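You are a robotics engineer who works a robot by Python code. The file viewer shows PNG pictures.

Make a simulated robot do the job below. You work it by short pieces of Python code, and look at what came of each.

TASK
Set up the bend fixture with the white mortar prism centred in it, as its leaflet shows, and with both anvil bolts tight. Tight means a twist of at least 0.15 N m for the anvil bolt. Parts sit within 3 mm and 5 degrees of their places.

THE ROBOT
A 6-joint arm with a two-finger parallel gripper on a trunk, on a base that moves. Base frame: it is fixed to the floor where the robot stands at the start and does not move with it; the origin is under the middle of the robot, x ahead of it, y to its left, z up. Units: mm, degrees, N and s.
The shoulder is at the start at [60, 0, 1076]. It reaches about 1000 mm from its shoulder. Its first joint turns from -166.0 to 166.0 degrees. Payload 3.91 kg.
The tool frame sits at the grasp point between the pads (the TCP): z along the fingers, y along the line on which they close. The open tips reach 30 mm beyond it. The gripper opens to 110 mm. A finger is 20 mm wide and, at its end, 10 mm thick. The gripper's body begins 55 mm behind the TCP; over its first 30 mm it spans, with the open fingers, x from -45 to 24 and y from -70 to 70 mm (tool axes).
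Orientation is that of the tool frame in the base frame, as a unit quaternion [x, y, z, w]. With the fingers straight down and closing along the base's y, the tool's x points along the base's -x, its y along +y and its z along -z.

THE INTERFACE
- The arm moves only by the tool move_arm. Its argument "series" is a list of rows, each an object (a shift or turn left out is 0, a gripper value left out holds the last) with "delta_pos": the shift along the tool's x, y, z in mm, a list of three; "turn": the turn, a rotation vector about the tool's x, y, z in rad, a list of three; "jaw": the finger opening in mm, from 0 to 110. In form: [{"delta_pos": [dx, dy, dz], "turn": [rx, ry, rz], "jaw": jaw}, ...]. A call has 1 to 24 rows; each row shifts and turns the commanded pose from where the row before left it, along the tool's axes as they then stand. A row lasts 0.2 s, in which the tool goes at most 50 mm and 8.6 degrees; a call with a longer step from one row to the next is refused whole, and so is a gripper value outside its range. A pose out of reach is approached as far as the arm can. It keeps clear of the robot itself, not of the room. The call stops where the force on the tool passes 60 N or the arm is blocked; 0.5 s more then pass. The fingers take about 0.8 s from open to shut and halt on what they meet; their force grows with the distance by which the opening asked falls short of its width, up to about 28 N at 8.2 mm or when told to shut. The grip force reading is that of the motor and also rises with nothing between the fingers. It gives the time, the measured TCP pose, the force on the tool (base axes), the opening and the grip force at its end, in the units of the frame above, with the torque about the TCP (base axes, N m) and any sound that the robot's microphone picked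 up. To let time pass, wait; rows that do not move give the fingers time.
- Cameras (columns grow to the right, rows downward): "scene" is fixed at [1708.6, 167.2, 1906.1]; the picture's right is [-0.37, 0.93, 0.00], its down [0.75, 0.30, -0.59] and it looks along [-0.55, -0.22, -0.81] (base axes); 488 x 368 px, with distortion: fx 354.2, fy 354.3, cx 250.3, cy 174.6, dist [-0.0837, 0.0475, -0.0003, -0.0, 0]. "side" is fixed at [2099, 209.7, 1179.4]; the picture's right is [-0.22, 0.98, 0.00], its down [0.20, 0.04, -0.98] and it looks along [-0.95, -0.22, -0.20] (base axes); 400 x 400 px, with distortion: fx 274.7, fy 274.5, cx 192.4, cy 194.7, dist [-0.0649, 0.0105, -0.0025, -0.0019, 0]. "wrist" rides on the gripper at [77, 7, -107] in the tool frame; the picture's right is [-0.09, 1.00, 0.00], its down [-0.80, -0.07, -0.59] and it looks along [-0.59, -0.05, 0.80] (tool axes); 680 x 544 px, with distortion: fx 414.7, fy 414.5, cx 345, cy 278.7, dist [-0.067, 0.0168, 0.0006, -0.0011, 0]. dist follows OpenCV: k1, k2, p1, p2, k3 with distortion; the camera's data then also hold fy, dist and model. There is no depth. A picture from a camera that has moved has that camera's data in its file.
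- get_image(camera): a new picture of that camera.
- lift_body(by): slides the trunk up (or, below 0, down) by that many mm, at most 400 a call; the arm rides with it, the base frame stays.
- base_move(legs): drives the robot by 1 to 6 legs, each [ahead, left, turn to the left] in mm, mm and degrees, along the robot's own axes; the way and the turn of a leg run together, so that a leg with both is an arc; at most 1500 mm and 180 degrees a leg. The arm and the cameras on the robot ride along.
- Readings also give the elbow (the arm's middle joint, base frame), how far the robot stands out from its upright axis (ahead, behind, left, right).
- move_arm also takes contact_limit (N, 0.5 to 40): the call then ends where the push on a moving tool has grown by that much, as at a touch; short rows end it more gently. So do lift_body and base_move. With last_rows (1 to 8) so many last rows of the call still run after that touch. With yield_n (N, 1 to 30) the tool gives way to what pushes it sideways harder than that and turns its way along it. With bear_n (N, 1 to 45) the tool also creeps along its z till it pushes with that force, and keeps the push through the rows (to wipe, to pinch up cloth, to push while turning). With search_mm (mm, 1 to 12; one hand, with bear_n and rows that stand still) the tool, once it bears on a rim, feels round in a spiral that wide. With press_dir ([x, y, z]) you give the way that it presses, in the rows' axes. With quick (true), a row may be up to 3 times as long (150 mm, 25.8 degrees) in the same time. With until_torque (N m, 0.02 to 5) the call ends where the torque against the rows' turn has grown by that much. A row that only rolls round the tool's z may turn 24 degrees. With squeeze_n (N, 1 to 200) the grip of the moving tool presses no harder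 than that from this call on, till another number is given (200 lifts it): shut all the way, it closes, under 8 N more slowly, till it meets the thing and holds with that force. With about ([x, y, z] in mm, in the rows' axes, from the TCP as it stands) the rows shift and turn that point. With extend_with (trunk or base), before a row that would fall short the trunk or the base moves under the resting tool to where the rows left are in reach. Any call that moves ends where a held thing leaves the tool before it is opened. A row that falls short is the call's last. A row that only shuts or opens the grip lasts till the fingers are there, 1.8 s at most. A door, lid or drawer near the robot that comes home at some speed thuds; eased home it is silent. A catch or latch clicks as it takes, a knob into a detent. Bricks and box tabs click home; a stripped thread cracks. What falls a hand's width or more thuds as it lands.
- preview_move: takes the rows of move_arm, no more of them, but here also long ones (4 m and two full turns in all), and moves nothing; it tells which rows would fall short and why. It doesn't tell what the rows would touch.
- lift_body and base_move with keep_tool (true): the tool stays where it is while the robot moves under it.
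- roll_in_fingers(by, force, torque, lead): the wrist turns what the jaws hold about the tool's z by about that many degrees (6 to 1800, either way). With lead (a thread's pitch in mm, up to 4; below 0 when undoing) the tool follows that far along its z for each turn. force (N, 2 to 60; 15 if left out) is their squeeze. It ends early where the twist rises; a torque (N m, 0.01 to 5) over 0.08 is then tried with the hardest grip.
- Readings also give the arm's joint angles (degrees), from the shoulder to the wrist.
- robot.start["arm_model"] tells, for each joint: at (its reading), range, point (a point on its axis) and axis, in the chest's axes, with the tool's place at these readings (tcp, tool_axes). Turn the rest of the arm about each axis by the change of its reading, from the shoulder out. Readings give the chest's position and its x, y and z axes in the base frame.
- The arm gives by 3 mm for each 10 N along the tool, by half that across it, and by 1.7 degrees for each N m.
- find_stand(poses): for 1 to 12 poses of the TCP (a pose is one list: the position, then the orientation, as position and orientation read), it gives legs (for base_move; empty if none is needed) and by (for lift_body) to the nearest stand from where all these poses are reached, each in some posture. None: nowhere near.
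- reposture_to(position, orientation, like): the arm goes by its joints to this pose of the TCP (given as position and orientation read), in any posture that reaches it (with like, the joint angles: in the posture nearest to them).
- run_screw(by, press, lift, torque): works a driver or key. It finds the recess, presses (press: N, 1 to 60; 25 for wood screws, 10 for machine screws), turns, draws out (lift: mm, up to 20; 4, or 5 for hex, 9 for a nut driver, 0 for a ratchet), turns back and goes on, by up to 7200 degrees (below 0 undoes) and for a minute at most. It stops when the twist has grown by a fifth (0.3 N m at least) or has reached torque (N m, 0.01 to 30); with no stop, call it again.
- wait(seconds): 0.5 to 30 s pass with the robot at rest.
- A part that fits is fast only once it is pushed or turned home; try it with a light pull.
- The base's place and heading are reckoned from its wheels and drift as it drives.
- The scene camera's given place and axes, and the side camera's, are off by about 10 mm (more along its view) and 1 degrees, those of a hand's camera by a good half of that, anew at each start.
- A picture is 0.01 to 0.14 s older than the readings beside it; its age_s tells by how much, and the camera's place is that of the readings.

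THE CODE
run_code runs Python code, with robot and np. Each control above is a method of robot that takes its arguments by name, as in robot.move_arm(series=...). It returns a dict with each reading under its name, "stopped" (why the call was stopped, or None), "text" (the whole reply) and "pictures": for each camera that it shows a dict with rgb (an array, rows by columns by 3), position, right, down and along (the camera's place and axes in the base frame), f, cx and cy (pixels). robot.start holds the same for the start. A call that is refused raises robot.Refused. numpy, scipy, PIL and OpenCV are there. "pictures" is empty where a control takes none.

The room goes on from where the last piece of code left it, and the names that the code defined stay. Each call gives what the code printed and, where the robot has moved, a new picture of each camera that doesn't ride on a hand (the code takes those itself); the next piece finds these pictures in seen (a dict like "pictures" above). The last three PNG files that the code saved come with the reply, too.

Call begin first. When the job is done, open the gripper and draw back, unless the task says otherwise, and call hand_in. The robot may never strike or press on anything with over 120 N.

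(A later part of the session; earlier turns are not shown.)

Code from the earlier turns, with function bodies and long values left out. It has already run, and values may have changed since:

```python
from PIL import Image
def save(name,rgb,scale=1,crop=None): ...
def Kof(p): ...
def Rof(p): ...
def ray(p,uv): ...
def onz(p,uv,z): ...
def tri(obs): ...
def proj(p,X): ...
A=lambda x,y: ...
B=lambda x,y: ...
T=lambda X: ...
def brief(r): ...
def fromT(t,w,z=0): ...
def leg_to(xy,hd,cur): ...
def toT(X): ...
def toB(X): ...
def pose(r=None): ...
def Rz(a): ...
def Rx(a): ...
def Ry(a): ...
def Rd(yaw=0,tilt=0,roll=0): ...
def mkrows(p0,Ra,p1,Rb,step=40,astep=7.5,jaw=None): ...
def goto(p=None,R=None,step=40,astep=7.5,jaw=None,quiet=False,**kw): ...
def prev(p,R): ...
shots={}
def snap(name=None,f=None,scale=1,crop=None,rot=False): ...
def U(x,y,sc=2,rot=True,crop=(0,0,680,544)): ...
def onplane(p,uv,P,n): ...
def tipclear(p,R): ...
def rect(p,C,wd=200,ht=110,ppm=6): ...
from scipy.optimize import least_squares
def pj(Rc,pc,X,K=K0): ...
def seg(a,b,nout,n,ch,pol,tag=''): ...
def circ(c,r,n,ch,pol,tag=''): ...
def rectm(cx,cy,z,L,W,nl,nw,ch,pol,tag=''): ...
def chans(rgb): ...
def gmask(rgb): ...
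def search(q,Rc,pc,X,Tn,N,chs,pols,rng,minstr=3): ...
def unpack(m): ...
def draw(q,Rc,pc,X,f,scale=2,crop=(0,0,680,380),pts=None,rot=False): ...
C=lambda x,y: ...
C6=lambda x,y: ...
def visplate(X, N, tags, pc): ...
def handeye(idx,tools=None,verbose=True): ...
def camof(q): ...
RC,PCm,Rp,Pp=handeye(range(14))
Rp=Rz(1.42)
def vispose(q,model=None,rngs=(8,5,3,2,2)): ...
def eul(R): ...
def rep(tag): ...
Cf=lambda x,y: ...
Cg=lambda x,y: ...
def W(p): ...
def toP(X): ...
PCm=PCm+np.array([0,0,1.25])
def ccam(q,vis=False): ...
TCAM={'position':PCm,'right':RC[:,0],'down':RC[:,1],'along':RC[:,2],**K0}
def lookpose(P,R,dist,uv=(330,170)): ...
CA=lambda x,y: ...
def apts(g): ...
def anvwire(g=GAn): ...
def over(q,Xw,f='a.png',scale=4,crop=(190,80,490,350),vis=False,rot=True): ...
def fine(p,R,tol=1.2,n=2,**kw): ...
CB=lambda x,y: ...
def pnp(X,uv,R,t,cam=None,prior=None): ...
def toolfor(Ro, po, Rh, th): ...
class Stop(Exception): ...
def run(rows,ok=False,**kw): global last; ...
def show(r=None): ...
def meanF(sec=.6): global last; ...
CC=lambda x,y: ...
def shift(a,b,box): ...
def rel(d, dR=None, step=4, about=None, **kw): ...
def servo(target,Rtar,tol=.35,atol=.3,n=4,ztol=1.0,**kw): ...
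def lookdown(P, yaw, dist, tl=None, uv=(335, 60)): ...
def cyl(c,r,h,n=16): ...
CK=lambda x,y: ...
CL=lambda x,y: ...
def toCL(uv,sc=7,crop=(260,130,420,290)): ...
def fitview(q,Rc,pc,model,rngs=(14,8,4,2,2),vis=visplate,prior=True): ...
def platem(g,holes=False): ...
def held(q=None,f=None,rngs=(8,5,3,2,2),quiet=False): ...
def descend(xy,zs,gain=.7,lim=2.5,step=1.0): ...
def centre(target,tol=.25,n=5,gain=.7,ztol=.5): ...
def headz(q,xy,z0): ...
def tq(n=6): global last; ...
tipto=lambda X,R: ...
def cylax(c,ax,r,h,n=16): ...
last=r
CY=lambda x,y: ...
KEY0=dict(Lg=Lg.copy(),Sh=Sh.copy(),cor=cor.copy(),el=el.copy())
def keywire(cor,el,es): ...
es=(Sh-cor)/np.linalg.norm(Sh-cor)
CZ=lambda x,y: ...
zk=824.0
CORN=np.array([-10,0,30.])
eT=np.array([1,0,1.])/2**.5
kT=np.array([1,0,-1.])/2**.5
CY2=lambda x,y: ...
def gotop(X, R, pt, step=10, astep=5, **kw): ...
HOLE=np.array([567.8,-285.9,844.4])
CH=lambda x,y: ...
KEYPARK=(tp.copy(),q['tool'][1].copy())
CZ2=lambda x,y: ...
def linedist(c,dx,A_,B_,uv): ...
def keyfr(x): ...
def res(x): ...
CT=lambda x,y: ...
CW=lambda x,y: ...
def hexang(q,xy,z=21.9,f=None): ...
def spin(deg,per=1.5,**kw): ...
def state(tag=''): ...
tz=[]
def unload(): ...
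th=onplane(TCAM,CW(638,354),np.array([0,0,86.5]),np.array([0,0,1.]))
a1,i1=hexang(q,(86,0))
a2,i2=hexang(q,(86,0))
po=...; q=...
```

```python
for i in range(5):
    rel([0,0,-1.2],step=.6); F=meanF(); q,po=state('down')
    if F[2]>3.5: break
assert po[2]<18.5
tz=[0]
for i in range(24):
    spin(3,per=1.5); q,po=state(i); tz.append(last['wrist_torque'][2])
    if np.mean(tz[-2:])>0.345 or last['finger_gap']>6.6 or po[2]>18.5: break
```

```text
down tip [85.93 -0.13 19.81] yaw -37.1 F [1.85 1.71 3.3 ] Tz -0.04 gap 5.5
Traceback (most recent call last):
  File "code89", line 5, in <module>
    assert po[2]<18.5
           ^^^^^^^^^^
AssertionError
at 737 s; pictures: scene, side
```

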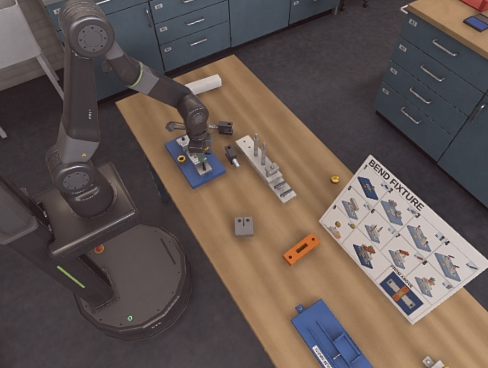

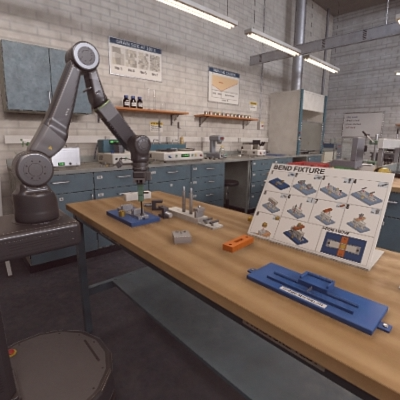

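```python
rel([.2,.2,0]); spin(1.5); q,po=state('ease')
for i in range(6):
    if po[2]<17.6 and meanF()[2]>3: break
    rel([0,0,-1.0],step=.5); F=meanF(); q,po=state('down')
    if F[2]>7: spin(1.0); q,po=state('ease')
assert po[2]<18.2
tz=[0]
for i in range(24):
    spin(3,per=1.5); q,po=state(i); tz.append(last['wrist_torque'][2])
    if np.mean(tz[-2:])>0.345 or last['finger_gap']>6.6 or po[2]>18.5: break
```

```text
ease tip [85.86 -0.19 19.59] yaw -38.1 F [2.33 1.56 1.3 ] Tz -0.01 gap 5.5
down tip [85.79 -0.19 18.93] yaw -38.7 F [2.97 1.53 1.2 ] Tz -0.01 gap 5.5
down tip [85.81 -0.17 17.08] yaw -38.6 F [1.54 0.25 0.4 ] Tz 0.0 gap 5.5
down tip [85.87 -0.19 17.01] yaw -38.6 F [ 1.56 -0.11  4.1 ] Tz -0.02 gap 5.5
0 tip [85.79 -0.22 16.97] yaw -41.5 F [0.01 0.5  4.9 ] Tz 0.02 gap 5.5
1 tip [85.86 -0.24 16.99] yaw -44.4 F [ 2.12 -0.2   1.7 ] Tz 0.04 gap 5.5
2 tip [85.87 -0.21 17.  ] yaw -47.3 F [0.48 1.21 4.6 ] Tz 0.12 gap 5.5
3 tip [86.06 -0.42 17.  ] yaw -50.3 F [0.91 0.28 1.6 ] Tz 0.23 gap 5.6
4 tip [86.06 -0.44 17.09] yaw -53.0 F [ 1.56 -0.11  0.2 ] Tz 0.23 gap 5.6
5 tip [86.11 -0.45 17.  ] yaw -55.6 F [ 1.17 -0.76  1.4 ] Tz 0.25 gap 5.6
6 tip [86.41 -0.41 16.96] yaw -58.9 F [-1.18 -1.1   1.7 ] Tz 0.25 gap 5.6
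7 tip [86.29 -0.43 17.01] yaw -61.5 F [-2.04  0.25  1.2 ] Tz 0.29 gap 5.6
8 tip [86.52 -0.24 16.97] yaw -64.9 F [-0.49  0.51  4.6 ] Tz 0.28 gap 5.7
9 tip [86.59 -0.3  16.93] yaw -67.2 F [1.46 0.19 0.7 ] Tz 0.3 gap 5.7
10 tip [86.63 -0.54 16.96] yaw -71.0 F [0.88 1.01 1.2 ] Tz 0.36 gap 5.7
11 tip [86.49 -0.49 16.93] yaw -73.7 F [ 0.9  -0.22  2.6 ] Tz 0.34 gap 5.7
at 751 s; pictures: scene, side
```

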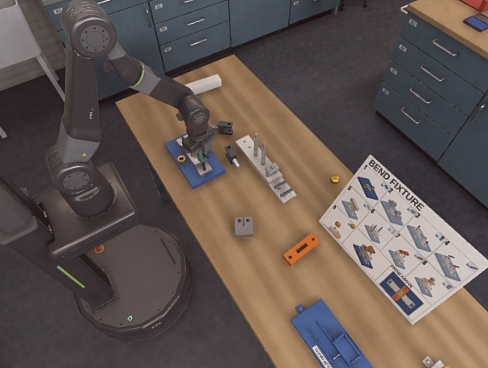

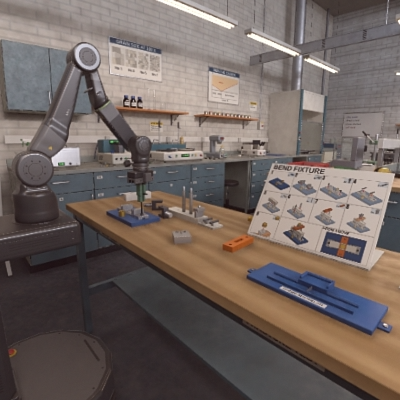

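```python
for i in range(2):
    spin(2.5,per=1.25); q,po=state(i)
    if last['finger_gap']>6.0: break
for i in range(9):
    spin(-1.4); q,po=state('unload')
    if last['wrist_torque'][2]<0.035: break
spin(-2); state('b')
r=rel([0,0,12],step=1.5,contact_limit=10,ok=True); q,po=state('up')
if po[2]>25:
    rel([0,-18,0],step=6); q,po,Ro=held(); a1,i1=hexang(q,(86,0))
    rel([0,36,0],step=8); q,po,Ro=held(); a2,i2=hexang(q,(86,0))
    Image.fromarray(np.hstack([i1,i2])).save('b.png')
draw(q,RC,PCm,cyl(th,3.46,[0],6),'a.png',8,(250,100,410,220),rot=True);
```

```text
0 tip [86.37 -0.64 16.96] yaw -76.1 F [ 2.99 -0.55  1.6 ] Tz 0.3 gap 6.0
1 tip [86.12 -0.99 17.01] yaw -78.7 F [-0.67 -0.61  2.2 ] Tz 0.3 gap 6.2
unload tip [85.86 -0.82 17.04] yaw -78.3 F [-1.72  1.35  2.4 ] Tz 0.26 gap 6.1
unload tip [85.89 -0.89 17.04] yaw -76.8 F [ 1.56 -0.11  2.2 ] Tz 0.2 gap 6.0
unload tip [85.73 -0.87 17.04] yaw -75.4 F [-0.84 -2.09  2.  ] Tz 0.19 gap 5.7
unload tip [85.88 -0.84 17.01] yaw -74.1 F [ 0.56 -0.09  1.8 ] Tz 0.17 gap 5.7
unload tip [85.75 -0.8  17.05] yaw -73.0 F [-1.59 -0.53  1.5 ] Tz 0.15 gap 5.6
unload tip [85.74 -0.63 16.96] yaw -71.6 F [-0.05 -0.78  4.1 ] Tz 0.05 gap 5.8
unload tip [85.72 -0.47 16.99] yaw -70.3 F [ 0.61 -0.67  1.4 ] Tz 0.03 gap 5.8
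b tip [85.75 -0.56 16.98] yaw -67.9 F [-2.13  0.56  1.6 ] Tz 0.02 gap 5.7
up tip [85.68 -0.06 27.88] yaw -68.0 F [-0.09  0.3  -0.3 ] Tz 0.03 gap 5.7
  held at [ 85.32 -19.1   28.59] tool [-67.93  -0.35   0.1 ] n 73 res 0.06 F [-0.52 -0.13 -0.5 ]
hex corner at 26.4 deg, offset [-0.   -0.15] contrast 0.29
  held at [86.26 16.68 27.49] tool [-67.93  -0.46   0.05] n 57 res 0.05 F [-0.13  0.52 -0.1 ]
hex corner at 25.1 deg, offset [-0. -0.] contrast 0.25
at 760 s; pictures: scene, side, b.png, a.png
```

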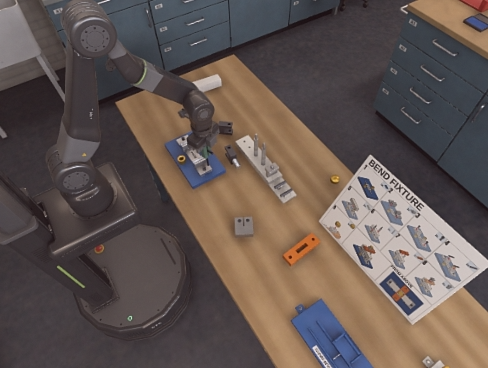

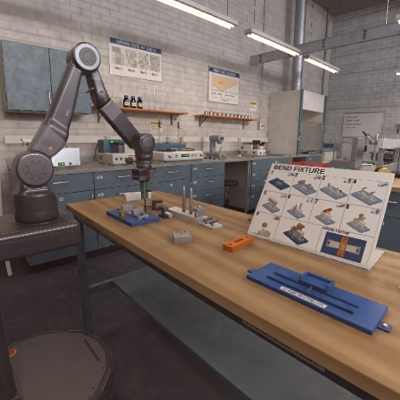

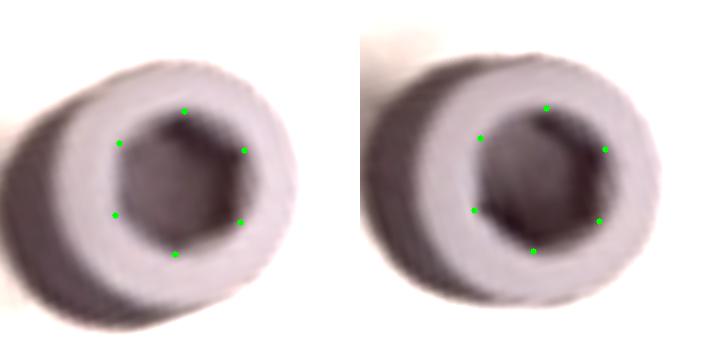

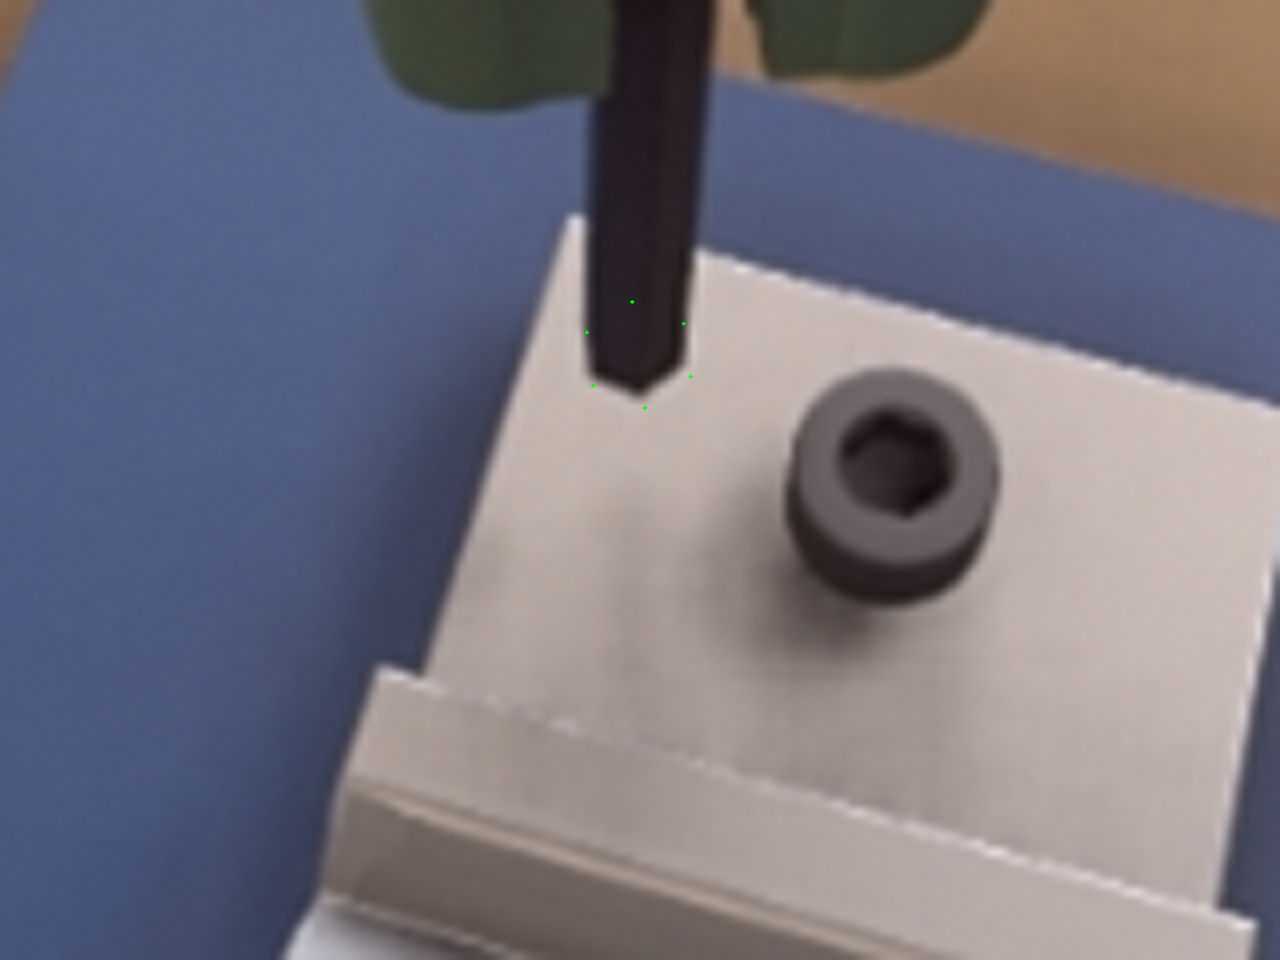

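```python
th=onplane(TCAM,CW(636,343),np.array([0,0,86.5]),np.array([0,0,1.])); print(th)
rel([0,0,35],step=8); RP=Rd(12,0)
gotop([560,-330,905],RP,th,step=15,astep=6); gotop(HOLE+[0,0,40],RP,th,step=10); gotop(HOLE+[0,0,5],RP,th,step=5,contact_limit=2)
q=snap('Y9'); c=ccam(q); tp=c['position']-q['tool'][1]@PCm
over(q,np.r_[cyl(HOLE,4.2,[0]),cyl(tp+q['tool'][1]@th,3.3,[0],6)],scale=8,crop=(250,100,410,220));
```

```text
[-2.24 -0.14 86.5 ]
t 765.0 P [ 560.4  -331.88  992.7 ] ytr [11.99  0.04  0.36] F [-0.02  1.22  0.7 ] Tq [-0.02 -0.01 -0.03] gap 5.7 grip 28.1 J7 -6.5
t 766.5 P [ 568.85 -288.98  969.1 ] ytr [11.99 -0.04 -0.36] F [ 0.34 -0.13  0.2 ] Tq [0.01 0.01 0.01] gap 5.7 grip 27.6 J7 -6.8
t 768.5 P [ 567.13 -288.99  937.2 ] ytr [11.87 -0.27  0.18] F [ 0.09 -0.3  -0.2 ] Tq [-0.01  0.02  0.04] gap 5.7 grip 27.9 J7 -7.2
at 769 s; pictures: scene, side, a.png
```

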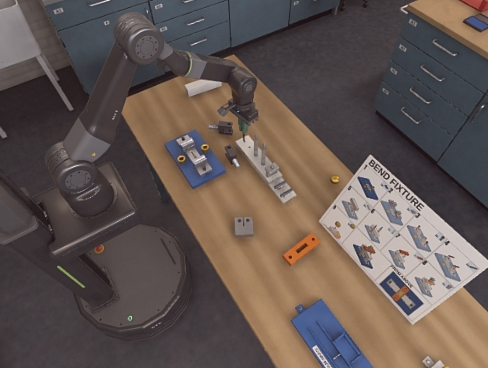

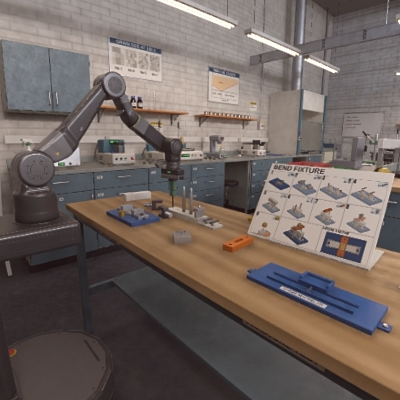

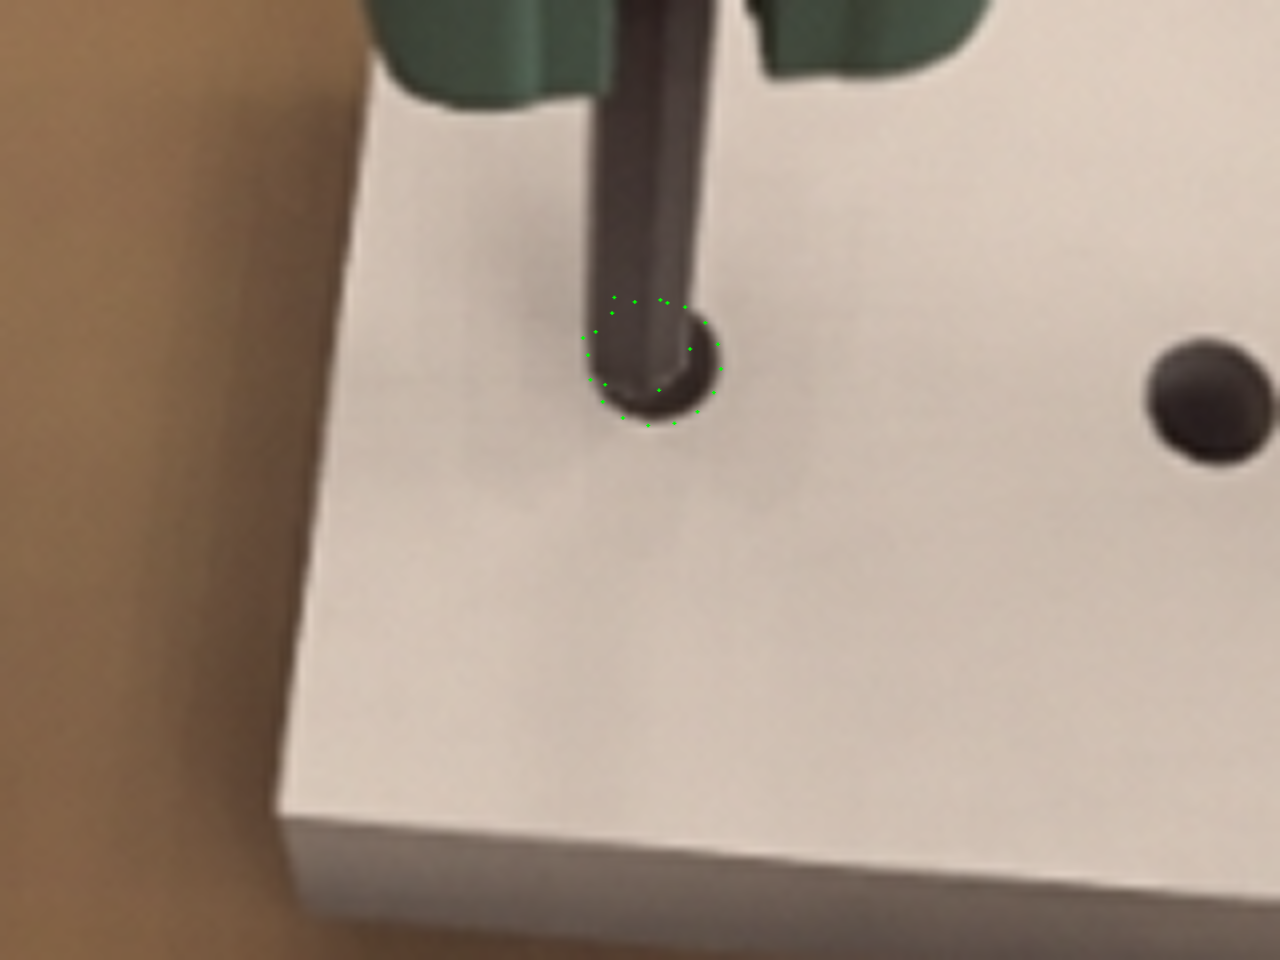

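```python
H=onz(c,CW(654,358),844.4); T_=tp+q['tool'][1]@th; print(H,T_); d=H-T_
goto(pose()[0]+d+[0,0,2.5],None,step=1.5,contact_limit=2)
r=rel([0,0,-26],step=1.3,contact_limit=2.5,ok=True); show(); print(meanF())
q=snap('Y9'); c=ccam(q); tp=c['position']-q['tool'][1]@PCm; zt=(tp+q['tool'][1]@th)[2]; print(zt)
over(q,np.r_[cyl(HOLE,4.2,[0]),cyl(tp+q['tool'][1]@th,3.3,[0],6)],scale=8,crop=(250,100,410,220))
if zt<828:
    run([{'jaw':14}]); run([{'jaw':28}]); rel([0,0,55],step=8)
    run([{'jaw':90}]); R=Rd(15,12); p=lookpose([567,-283,890],R,195,(335,170)); goto(p,R,step=15); snap('Z1','b.png',4,(240,50,460,320),rot=True)
```

```text
[ 567.79 -285.67  844.4 ] [ 566.69 -287.03  849.85]
t 769.4 P [ 569.61 -285.59  933.8 ] ytr [11.87 -0.27  0.18] F [ 1.21 -0.48 -0.1 ] Tq [ 0.01  0.01 -0.03] gap 5.7 grip 28.2 J7 -7.4
t 774.1 P [ 570.04 -285.16  910.  ] ytr [11.87 -0.27  0.18] F [-0.7   0.11 -0.7 ] Tq [ 0.01  0.01 -0.04] gap 5.7 grip 28.1 J7 -7.4
   >> ["stopped in row 20: the force on the tool changed by as much as was asked; the commanded pose now lies on the row's line, as far along as the tool got"]
[ 0.13 -0.01 -0.01]
822.7976970420048
t 780.1 P [ 573.27 -292.7   964.8 ] ytr [15.   12.1   0.25] F [ 0.47  0.71 -0.3 ] Tq [ 0.    0.01 -0.01] gap 89.6 grip 0.0 J7 -14.2
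at 780 s; pictures: scene, side, a.png, b.png
```

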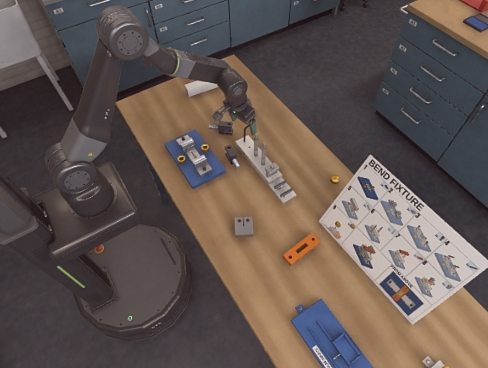

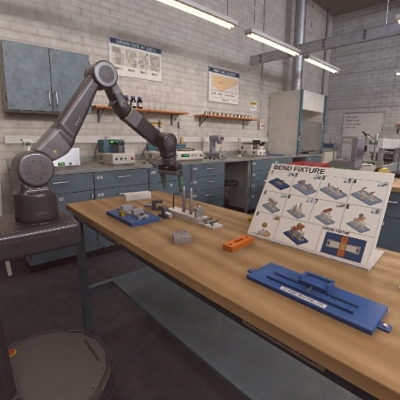

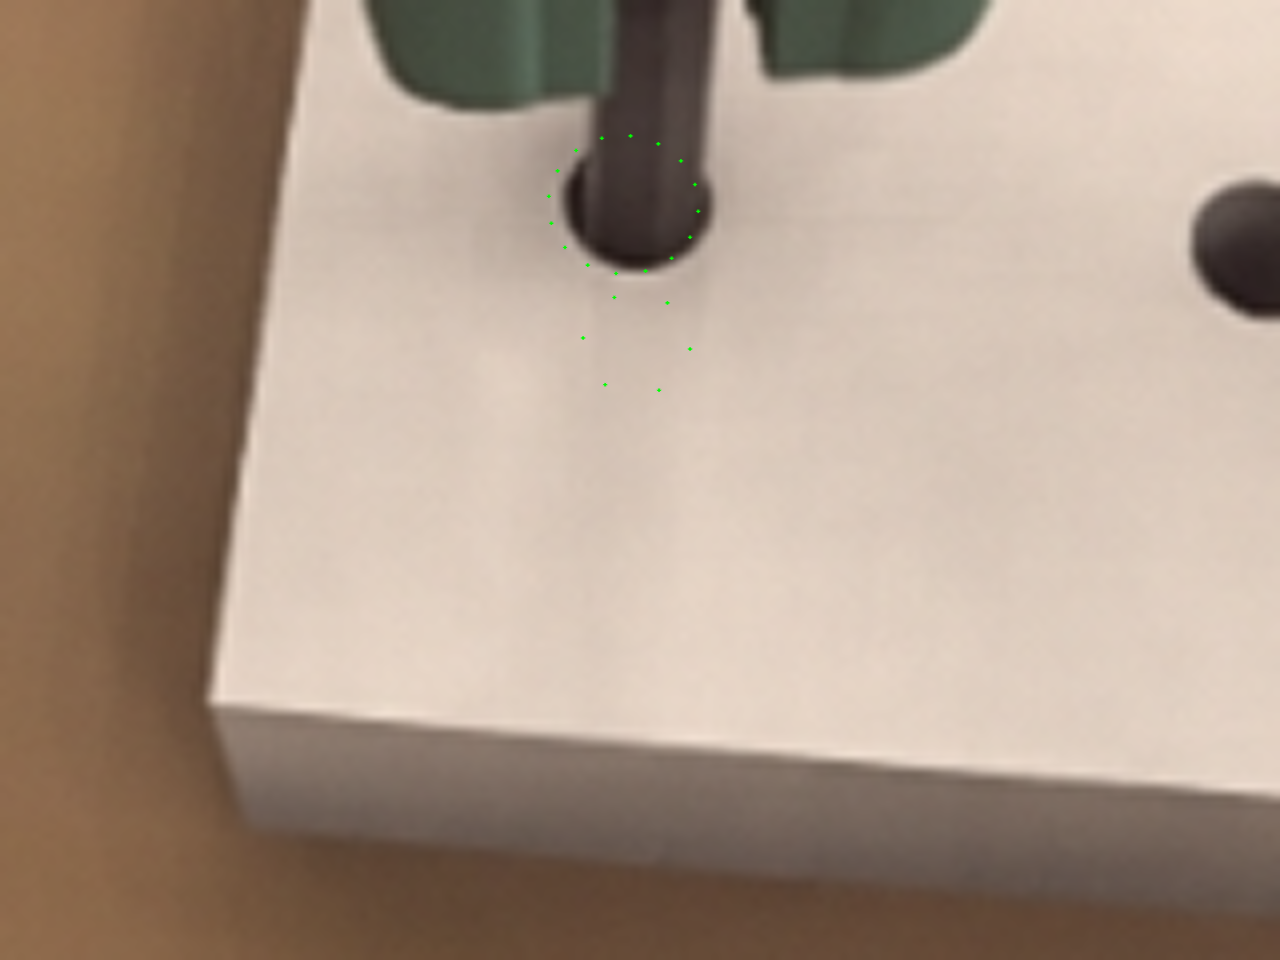

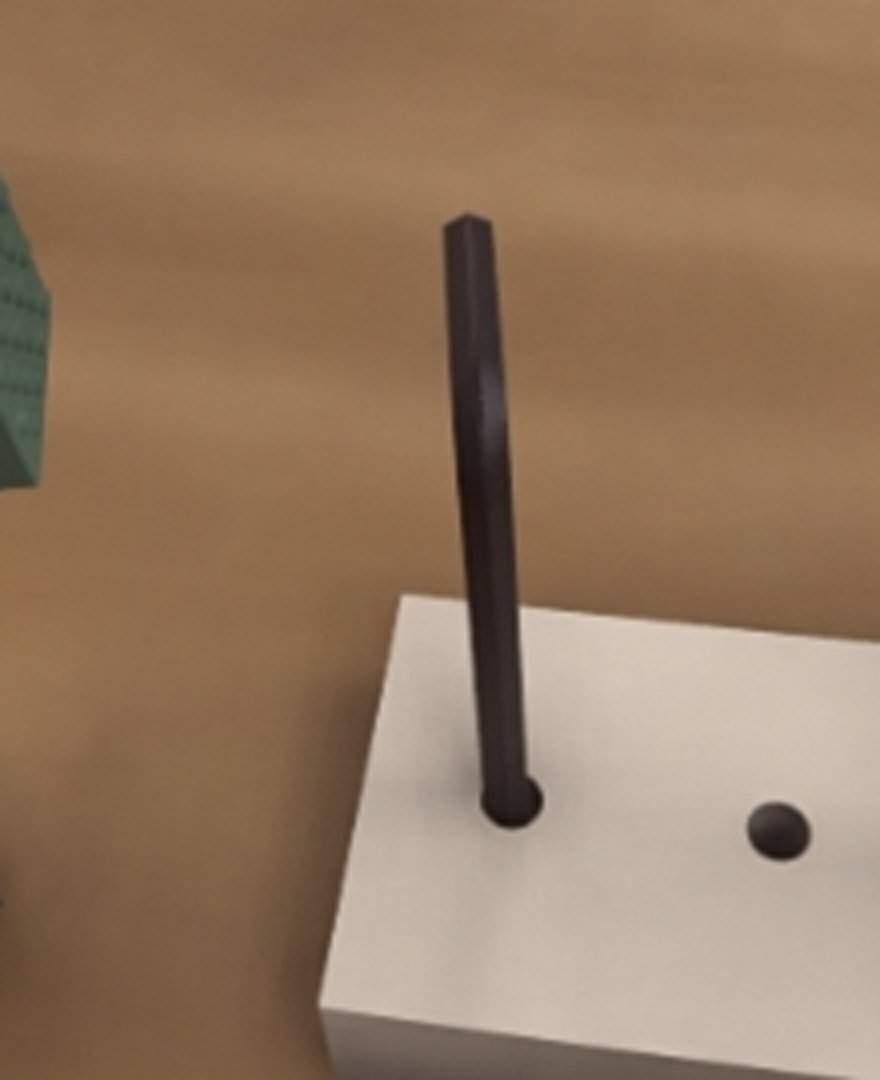

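```python
goto([545,-320,1005],Rd(-30,20),step=15)
pk,Rk_=KEYPARK
goto(pk-Rk_[:,2]*56+[0,0,30],Rk_,step=12); goto(pk-Rk_[:,2]*56,Rk_,step=8)
q=snap('Z0','a.png',4,(240,50,460,320),rot=True)
```

```text
t 781.8 P [ 544.59 -319.25 1003.5 ] ytr [-30.2   19.68   0.16] F [-0.03  0.72  0.4 ] Tq [-0.02 -0.    0.02] gap 89.6 grip 0.0 J7 57.0
t 784.4 P [ 504.14 -301.74  962.4 ] ytr [-74.96  45.17   0.3 ] F [ 0.21 -0.46 -0.5 ] Tq [ 0.03 -0.01 -0.01] gap 89.6 grip 0.1 J7 131.5
t 785.6 P [ 505.22 -302.19  934.  ] ytr [-75.25  45.26   0.07] F [ 0.6   0.19 -0.4 ] Tq [ 0.01 -0.03  0.  ] gap 89.6 grip 0.0 J7 134.2
at 786 s; pictures: scene, side, a.png
```

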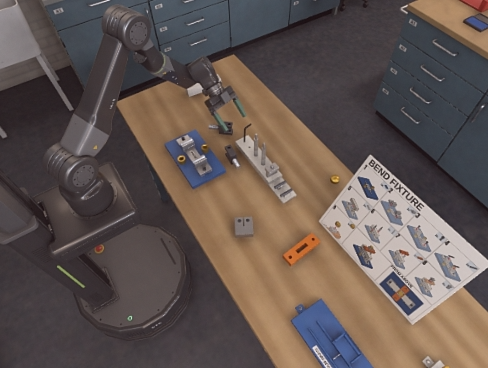

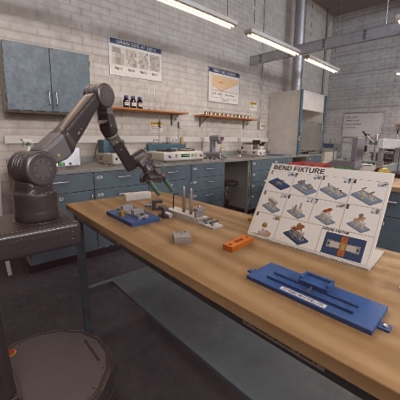

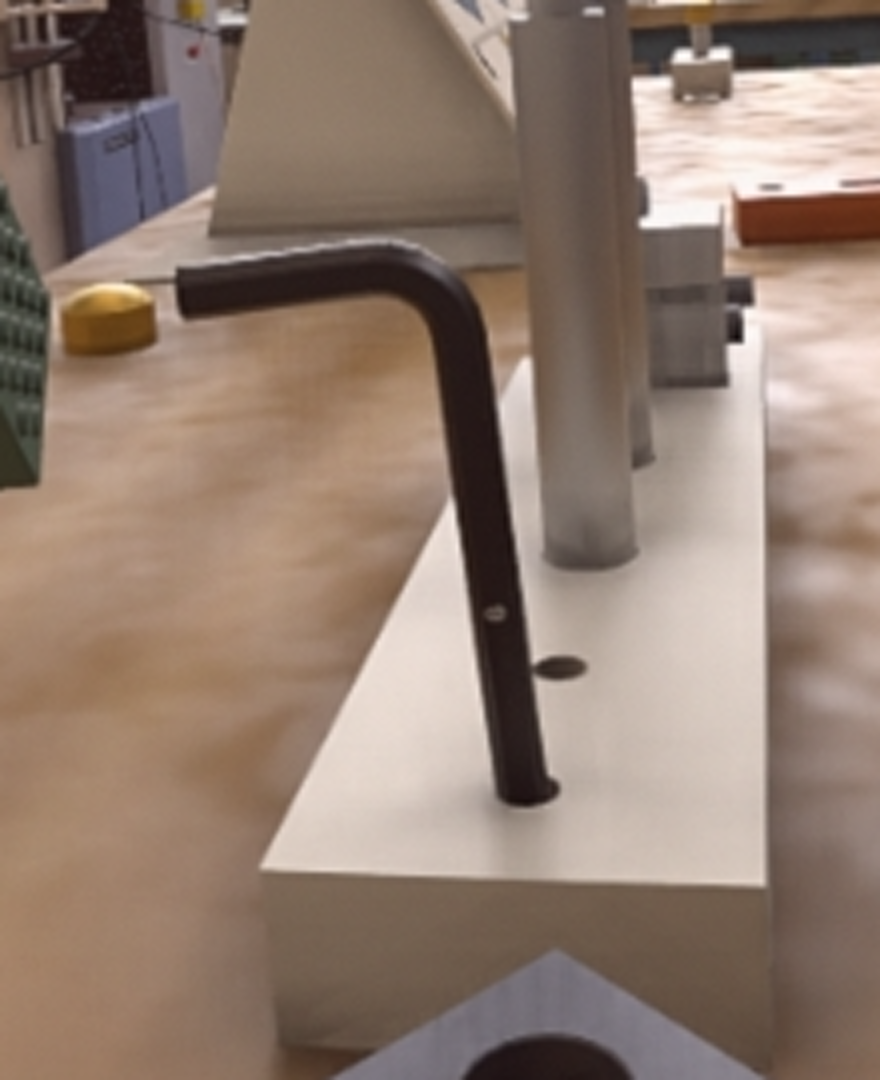

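```python
z0,z1=ccam(shots['Z0']),ccam(shots['Z1'])
obsK=[(z0,[(521,787),(460,335)],[(370,266)],(181,294),(528,790),(560,667)),(z1,[(505,790),(484,480)],[(477,360)],(467,232),(512,800),(779,831))]
sol=least_squares(res,np.r_[566,-280,913,105,5,0,np.zeros(6),HOLE]); print(sol.x,np.std(sol.fun))
Cc,ek,sk=keyfr(sol.x); Cc=Cc-sol.x[6:9]
Mt=np.array([eT,[0,1,0],np.cross(eT,[0,1,0])]).T; Mw=np.array([ek,sk,np.cross(ek,sk)]).T; RL2=Mw@Mt.T; print(eul(RL2))
GPT=CORN+4.2*kT; pl=Cc+ek*35-RL2@GPT; print(pl)
c=z0; tp=c['position']-shots['Z0']['tool'][1]@PCm
goto(pose()[0]+pl-RL2[:,2]*20-tp,RL2,jaw=26,step=6,astep=2,contact_limit=2)
q=snap('Z2'); c=ccam(q); tp=c['position']-q['tool'][1]@PCm
goto(pose()[0]+pl-tp,RL2,step=3,contact_limit=2)
q=snap('Z2'); draw(q,RC,PCm,keywire(GPT-35*eT,eT,np.array([0,1,0.])),'a.png',4,(240,80,460,350),rot=True);
```

```text
[ 564.7  -281.04  915.32  102.69    3.57   -0.94    0.3     0.12    0.63   -0.3    -0.12   -0.63  567.74 -285.73  844.92] 0.818888513480328
[-73.63  45.82  -5.13]
[ 541.52 -287.67  893.48]
t 787.6 P [ 526.21 -290.09  907.8 ] ytr [-73.71  45.7   -4.97] F [0.47 0.71 0.6 ] Tq [-0.01 -0.01  0.  ] gap 26.5 grip 0.0 J7 131.2
t 789.7 P [ 541.37 -286.65  894.2 ] ytr [-73.71  45.7   -4.97] F [-0.65 -0.47  0.  ] Tq [-0.02 -0.   -0.01] gap 26.5 grip 0.1 J7 131.8
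at 790 s; pictures: scene, side, a.png
```

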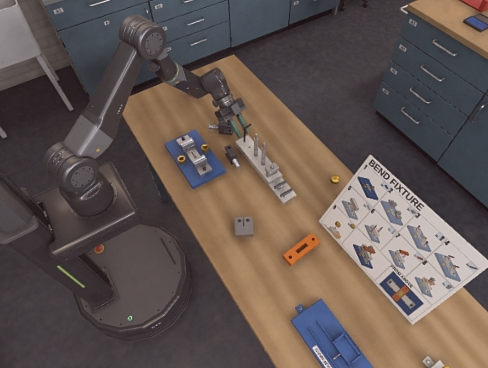

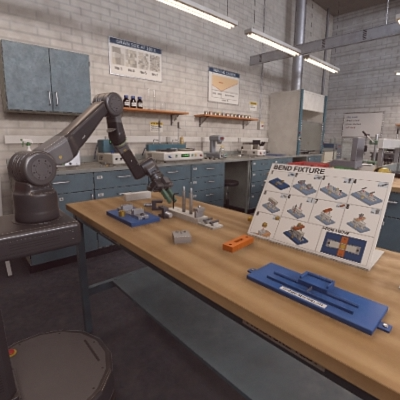

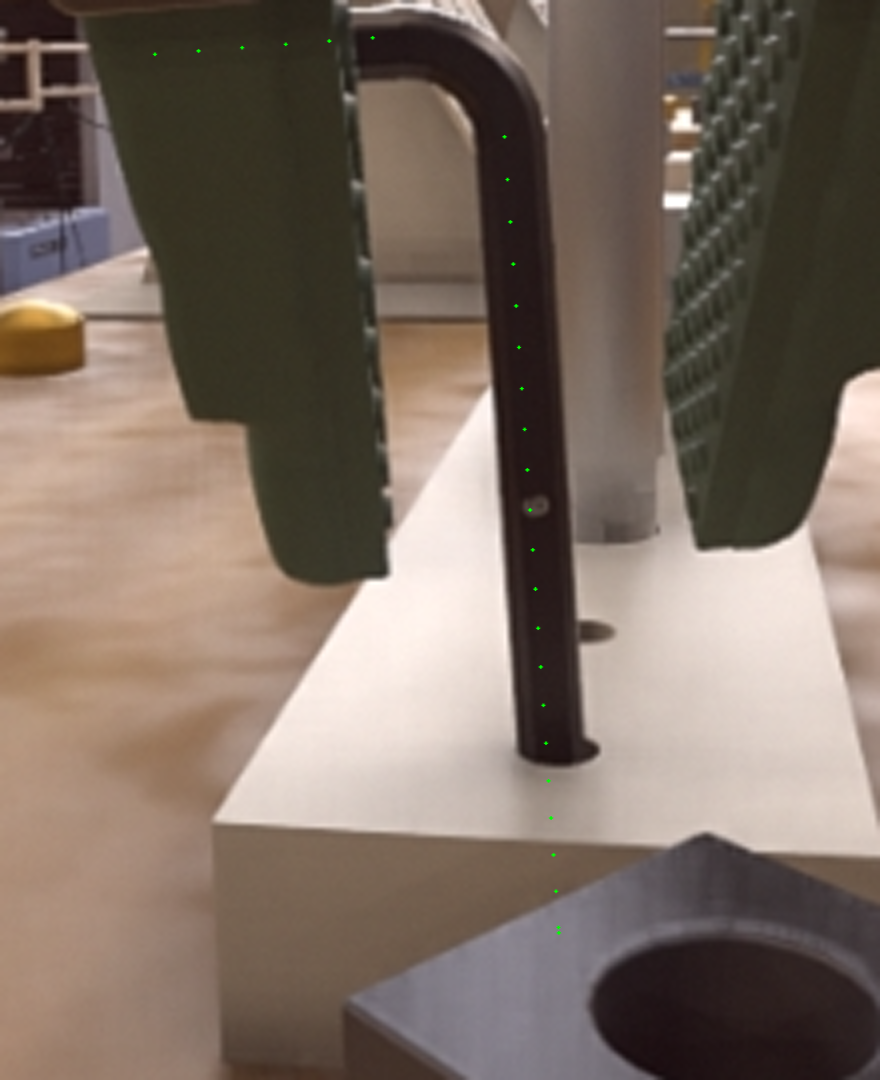

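```python
run([{'delta_pos':[0,-.5,0]}]); run([{'jaw':0}]); run([{},{}]); show(); k0=snap()
run([{'delta_pos':[float(v) for v in -eT*2]}]*4,contact_limit=4); print(meanF(1.5)); k1=snap(); print(shift(k0,k1,(315,205,340,250)),last['finger_gap'])
assert last['finger_gap']>5
run([{'delta_pos':[float(v) for v in -eT*3]}]*9,contact_limit=4); show(); k1=snap(); print(shift(k0,k1,(315,205,340,250)))
draw(k1,RC,PCm,keywire(GPT-35*eT,eT,np.array([0,1,0.])),'a.png',4,(240,80,460,350),rot=True);
```

```text
t 791.5 P [ 542.94 -287.12  894.6 ] ytr [-73.66  45.78  -5.06] F [-0.54 -1.13  2.9 ] Tq [-0.01 -0.07  0.03] gap 6.1 grip 28.7 J7 131.7
   >> ['mean force: [0.2, -0.77, 2.19]']
[-0.04  0.27 -0.38]
(np.float32(-0.05), np.float32(0.04), 0.98) 6.1
t 796.5 P [ 542.92 -285.9   928.3 ] ytr [-73.48  45.84  -5.31] F [0.15 0.48 0.  ] Tq [ 0.03  0.01 -0.01] gap 6.1 grip 27.8 J7 128.3
(np.float32(-0.22), np.float32(0.13), 0.97)
at 797 s; pictures: scene, side, a.png
```

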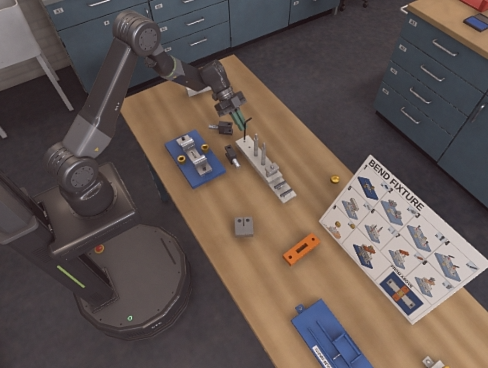

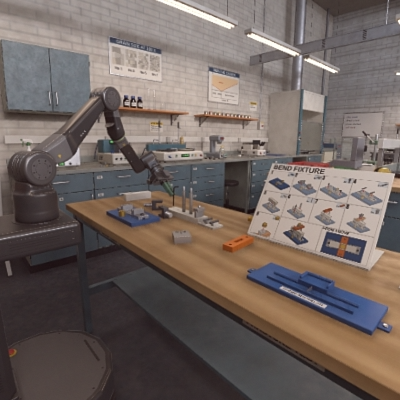

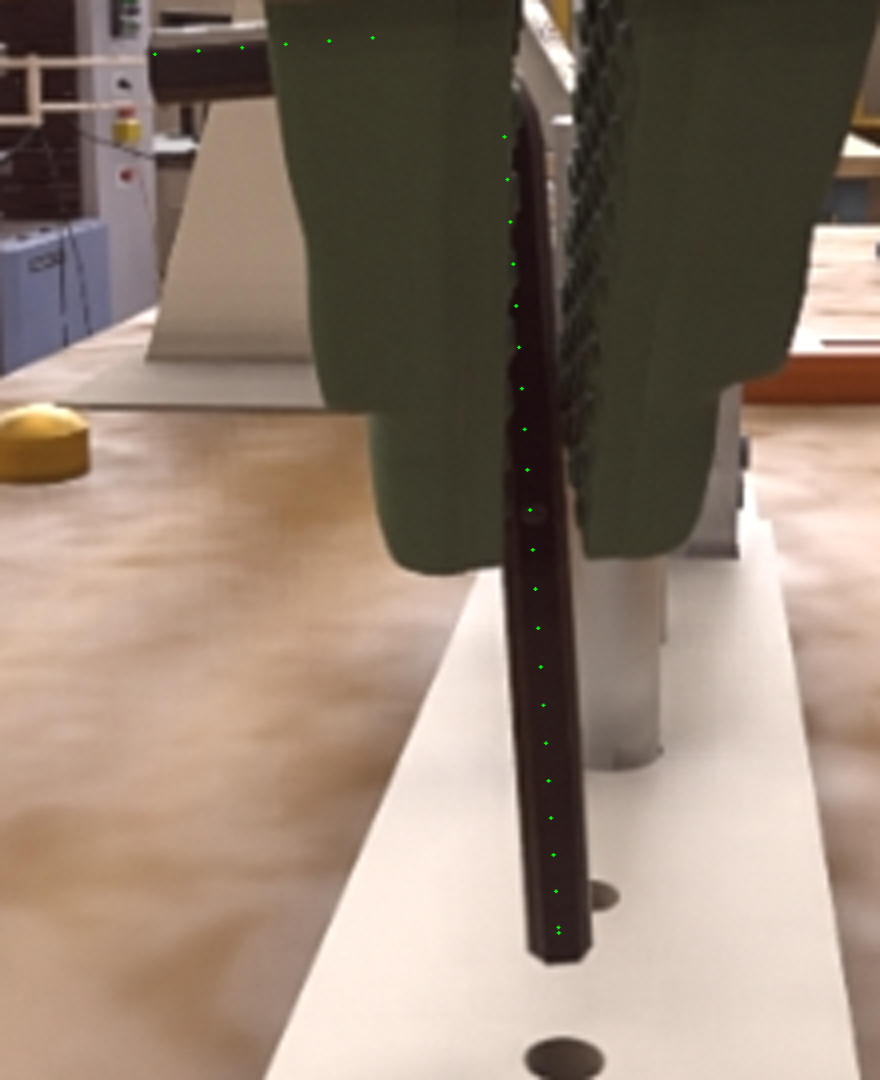

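```python
gotop([555,-275,925],Rd(-75,45),CORN,step=6); gotop([480,-220,915],Rd(-75,45),CORN,step=10)
gotop([460,-220,895],Rd(-75,0),CORN); gotop([460,-220,895],Rd(0,0),CORN,astep=6); gotop([460,-220,895],Rd(90,0),CORN,astep=6)
gotop([470,-215,885],Rd(90,-30),CORN); gotop([471,-205,845],Rd(90,-45),CORN,step=8,astep=3); gotop([471,-205,829],Rd(90,-45),CORN,step=4,contact_limit=3)
r=rel([0,0,-12],step=1,contact_limit=2,ok=True); show(); print(pose()[0]+pose()[1]@CORN)
assert (pose()[0]+pose()[1]@CORN)[2]<824.5
run([{'jaw':14}]); run([{'jaw':26}]); rel([0,0,25],step=5)
gotop([460,-205,845],Rd(90,0),CORN,astep=5); q=snap('Y4','a.png',3,(160,0,520,340),rot=True)
```

```text
t 797.6 P [ 525.39 -281.8   939.8 ] ytr [-74.88  44.95  -0.32] F [-0.27 -0.82 -0.6 ] Tq [ 0.    0.03 -0.01] gap 6.1 grip 28.0 J7 130.4
t 800.2 P [ 453.84 -227.78  928.6 ] ytr [-74.7   45.12   0.09] F [-1.02 -0.12  0.2 ] Tq [ 0.02  0.01 -0.01] gap 6.1 grip 28.0 J7 125.3
t 802.8 P [ 449.88 -223.49  925.6 ] ytr [-75.14  -0.41   0.01] F [-0.71 -0.39 -0.9 ] Tq [ 0.   -0.02  0.  ] gap 6.1 grip 28.0 J7 89.2
t 805.8 P [ 460.36 -228.25  927.6 ] ytr [-0.11 -0.07 -0.14] F [-0.92  0.08 -0.2 ] Tq [-0.01 -0.02 -0.01] gap 6.1 grip 28.0 J7 14.0
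t 809.5 P [ 471.46 -220.22  924.5 ] ytr [89.99 -0.26  0.  ] F [ 0.63  0.33 -0.6 ] Tq [ 0.   -0.02  0.  ] gap 6.1 grip 28.2 J7 -77.0
t 811.2 P [ 461.86 -213.96  914.2 ] ytr [ 89.68 -30.01  -0.51] F [ 0.73  0.53 -0.6 ] Tq [ 0.01 -0.01  0.02] gap 6.1 grip 27.8 J7 -57.1
t 812.6 P [ 457.59 -207.54  873.9 ] ytr [ 90.15 -44.94   0.19] F [ 0.01 -0.36 -0.4 ] Tq [-0.01 -0.02  0.01] gap 6.1 grip 27.7 J7 -51.0
t 814.1 P [ 456.31 -204.4   857.4 ] ytr [ 90.12 -44.85   0.12] F [ 1.24  0.16 -0.5 ] Tq [0.05 0.02 0.  ] gap 6.1 grip 28.2 J7 -50.6
t 816.7 P [ 455.05 -204.2   848.4 ] ytr [ 90.12 -44.85   0.12] F [ 0.29 -0.41  0.6 ] Tq [-0.01  0.02 -0.01] gap 6.1 grip 28.0 J7 -50.3
   >> ["stopped in row 11: the force on the tool changed by as much as was asked; the commanded pose now lies on the row's line, as far along as the tool got"]
[ 469.12 -204.23  820.08]
t 822.4 P [ 469.95 -204.15  876.8 ] ytr [90.15  0.1   0.2 ] F [-0.12  0.16 -0.4 ] Tq [-0.    0.02  0.  ] gap 26.1 grip 0.1 J7 -77.9
at 822 s; pictures: scene, side, a.png
```

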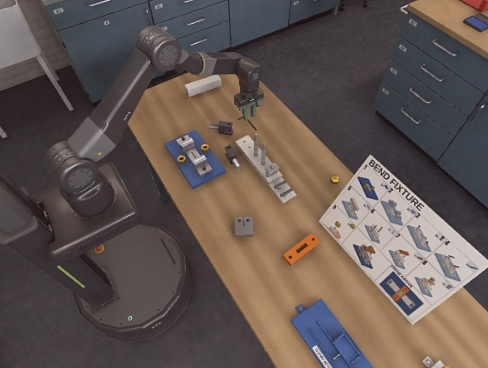

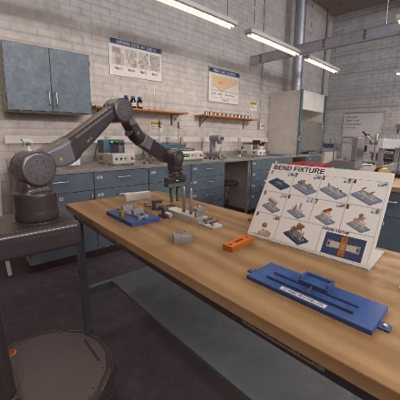

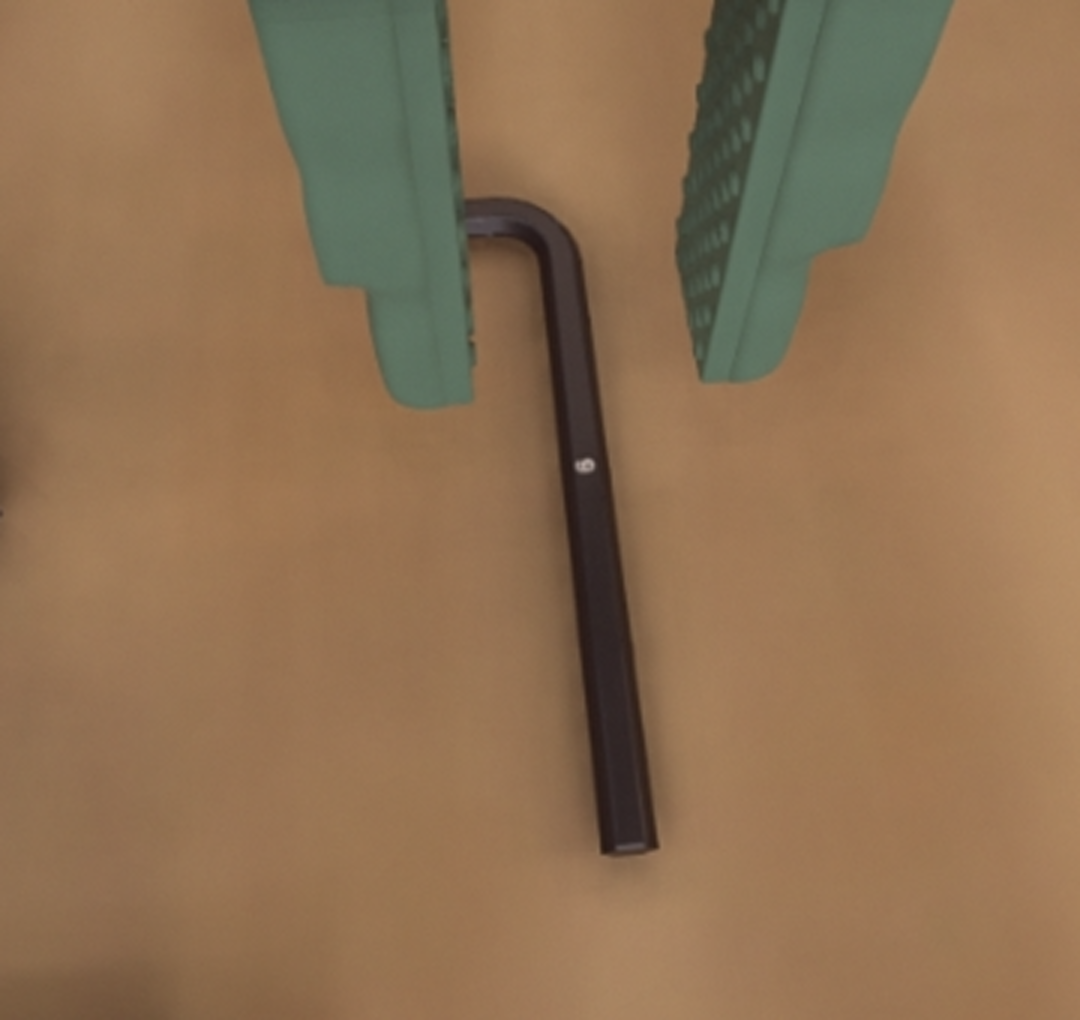

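```python
c=ccam(q); a=onz(c,CZ(629,849),zk); b=onz(c,CZ(560,262),zk); e2=(a-b)/np.linalg.norm(a-b); tp=c['position']-q['tool'][1]@PCm
gk2=a-e2*54.6; d=gk2-tp; d[2]=-17; print(a,e2,d)
goto(pose()[0]+d,Rd(np.degrees(np.arctan2(e2[1],e2[0]))+90),step=4,contact_limit=3)
r=rel([0,0,-13],step=1.2,contact_limit=2,ok=True); show()
rel([0,0,.3]); run([{'jaw':0}]); run([{},{}]); show(); rel([0,0,6],step=2)
goto([514.5,-187.5,858],Rd(28.4),step=6,astep=5,contact_limit=4)
r=rel([0,0,-10],step=1.2,contact_limit=2,ok=True); show()
run([{'jaw':24}]); rel([0,0,22],step=4); q=snap('Y2'); over(q,keywire(KEY0['cor'],KEY0['el'],es),'a.png',scale=2,crop=(160,0,520,340))
goto([520,-200,1040],Rd(0),step=20,jaw=90)
goto([800,-330,1040],Rd(60),step=25)
R=Rd(90,0); p=lookpose([828,-281,843],R,210,(335,170)); goto(p,R,step=20); snap('O0','b.png',4,(190,60,490,330),rot=True)
R=Rd(10,15); p=lookpose([828,-281,843],R,210,(335,170)); print(p); goto(p,R,step=20); snap('O1','c.png',4,(190,60,490,330),rot=True);
```

```text
[ 526.77 -204.95  824.  ] [ 1.   -0.01  0.  ] [  1.85   0.33 -17.  ]
t 824.6 P [ 472.52 -204.64  860.5 ] ytr [89.63  0.1   0.46] F [-0.18 -0.26  0.1 ] Tq [0.02 0.03 0.  ] gap 26.1 grip 0.0 J7 -77.5
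t 827.2 P [ 472.58 -203.86  851.1 ] ytr [89.63  0.16  0.31] F [-0.54 -0.27 -0.1 ] Tq [ 0.01 -0.01  0.  ] gap 26.1 grip 0.0 J7 -77.6
   >> ["stopped in row 11: the force on the tool changed by as much as was asked; the commanded pose now lies on the row's line, as far along as the tool got"]
t 828.9 P [ 471.94 -206.05  850.  ] ytr [89.63 -0.15 -0.05] F [0.02 0.14 0.7 ] Tq [-0.04 -0.03  0.  ] gap 6.0 grip 27.8 J7 -77.2
   >> ['mean force: [-0.3, 0.13, 1.05]']
t 832.9 P [ 512.96 -187.85  856.1 ] ytr [28.09 -0.14  0.34] F [-0.42  0.07 -1.  ] Tq [ 0.01 -0.04 -0.03] gap 6.0 grip 28.1 J7 -19.9
t 835.1 P [ 514.45 -187.01  851.5 ] ytr [28.21 -0.14  0.34] F [-0.56  0.09 -0.2 ] Tq [-0.01 -0.02  0.  ] gap 6.0 grip 28.0 J7 -20.1
   >> ["stopped in row 8: the force on the tool changed by as much as was asked; the commanded pose now lies on the row's line, as far along as the tool got"]
t 839.6 P [ 521.46 -199.6  1038.7 ] ytr [ 0.14  0.04 -0.11] F [-0.68  0.25 -0.1 ] Tq [ 0.02 -0.02  0.01] gap 90.0 grip 0.0 J7 8.1
t 843.3 P [ 799.41 -330.76 1039.4 ] ytr [59.54  0.22 -0.05] F [ 0.5  -0.01 -0.1 ] Tq [-0.03  0.03  0.  ] gap 90.0 grip 0.1 J7 -78.0
t 845.2 P [ 826.1  -279.97  933.1 ] ytr [90.15  0.1  -0.05] F [0.22 0.04 0.4 ] Tq [ 0.01 -0.01  0.03] gap 90.0 grip 0.0 J7 -109.4
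[ 834.51 -302.99  928.49]
t 848.0 P [ 835.6  -301.62  928.2 ] ytr [ 9.9  14.89 -0.1 ] F [-0.63 -0.33  0.2 ] Tq [-0.05 -0.03  0.01] gap 90.0 grip 0.1 J7 -40.1
at 848 s; pictures: scene, side, a.png, b.png, c.png
```

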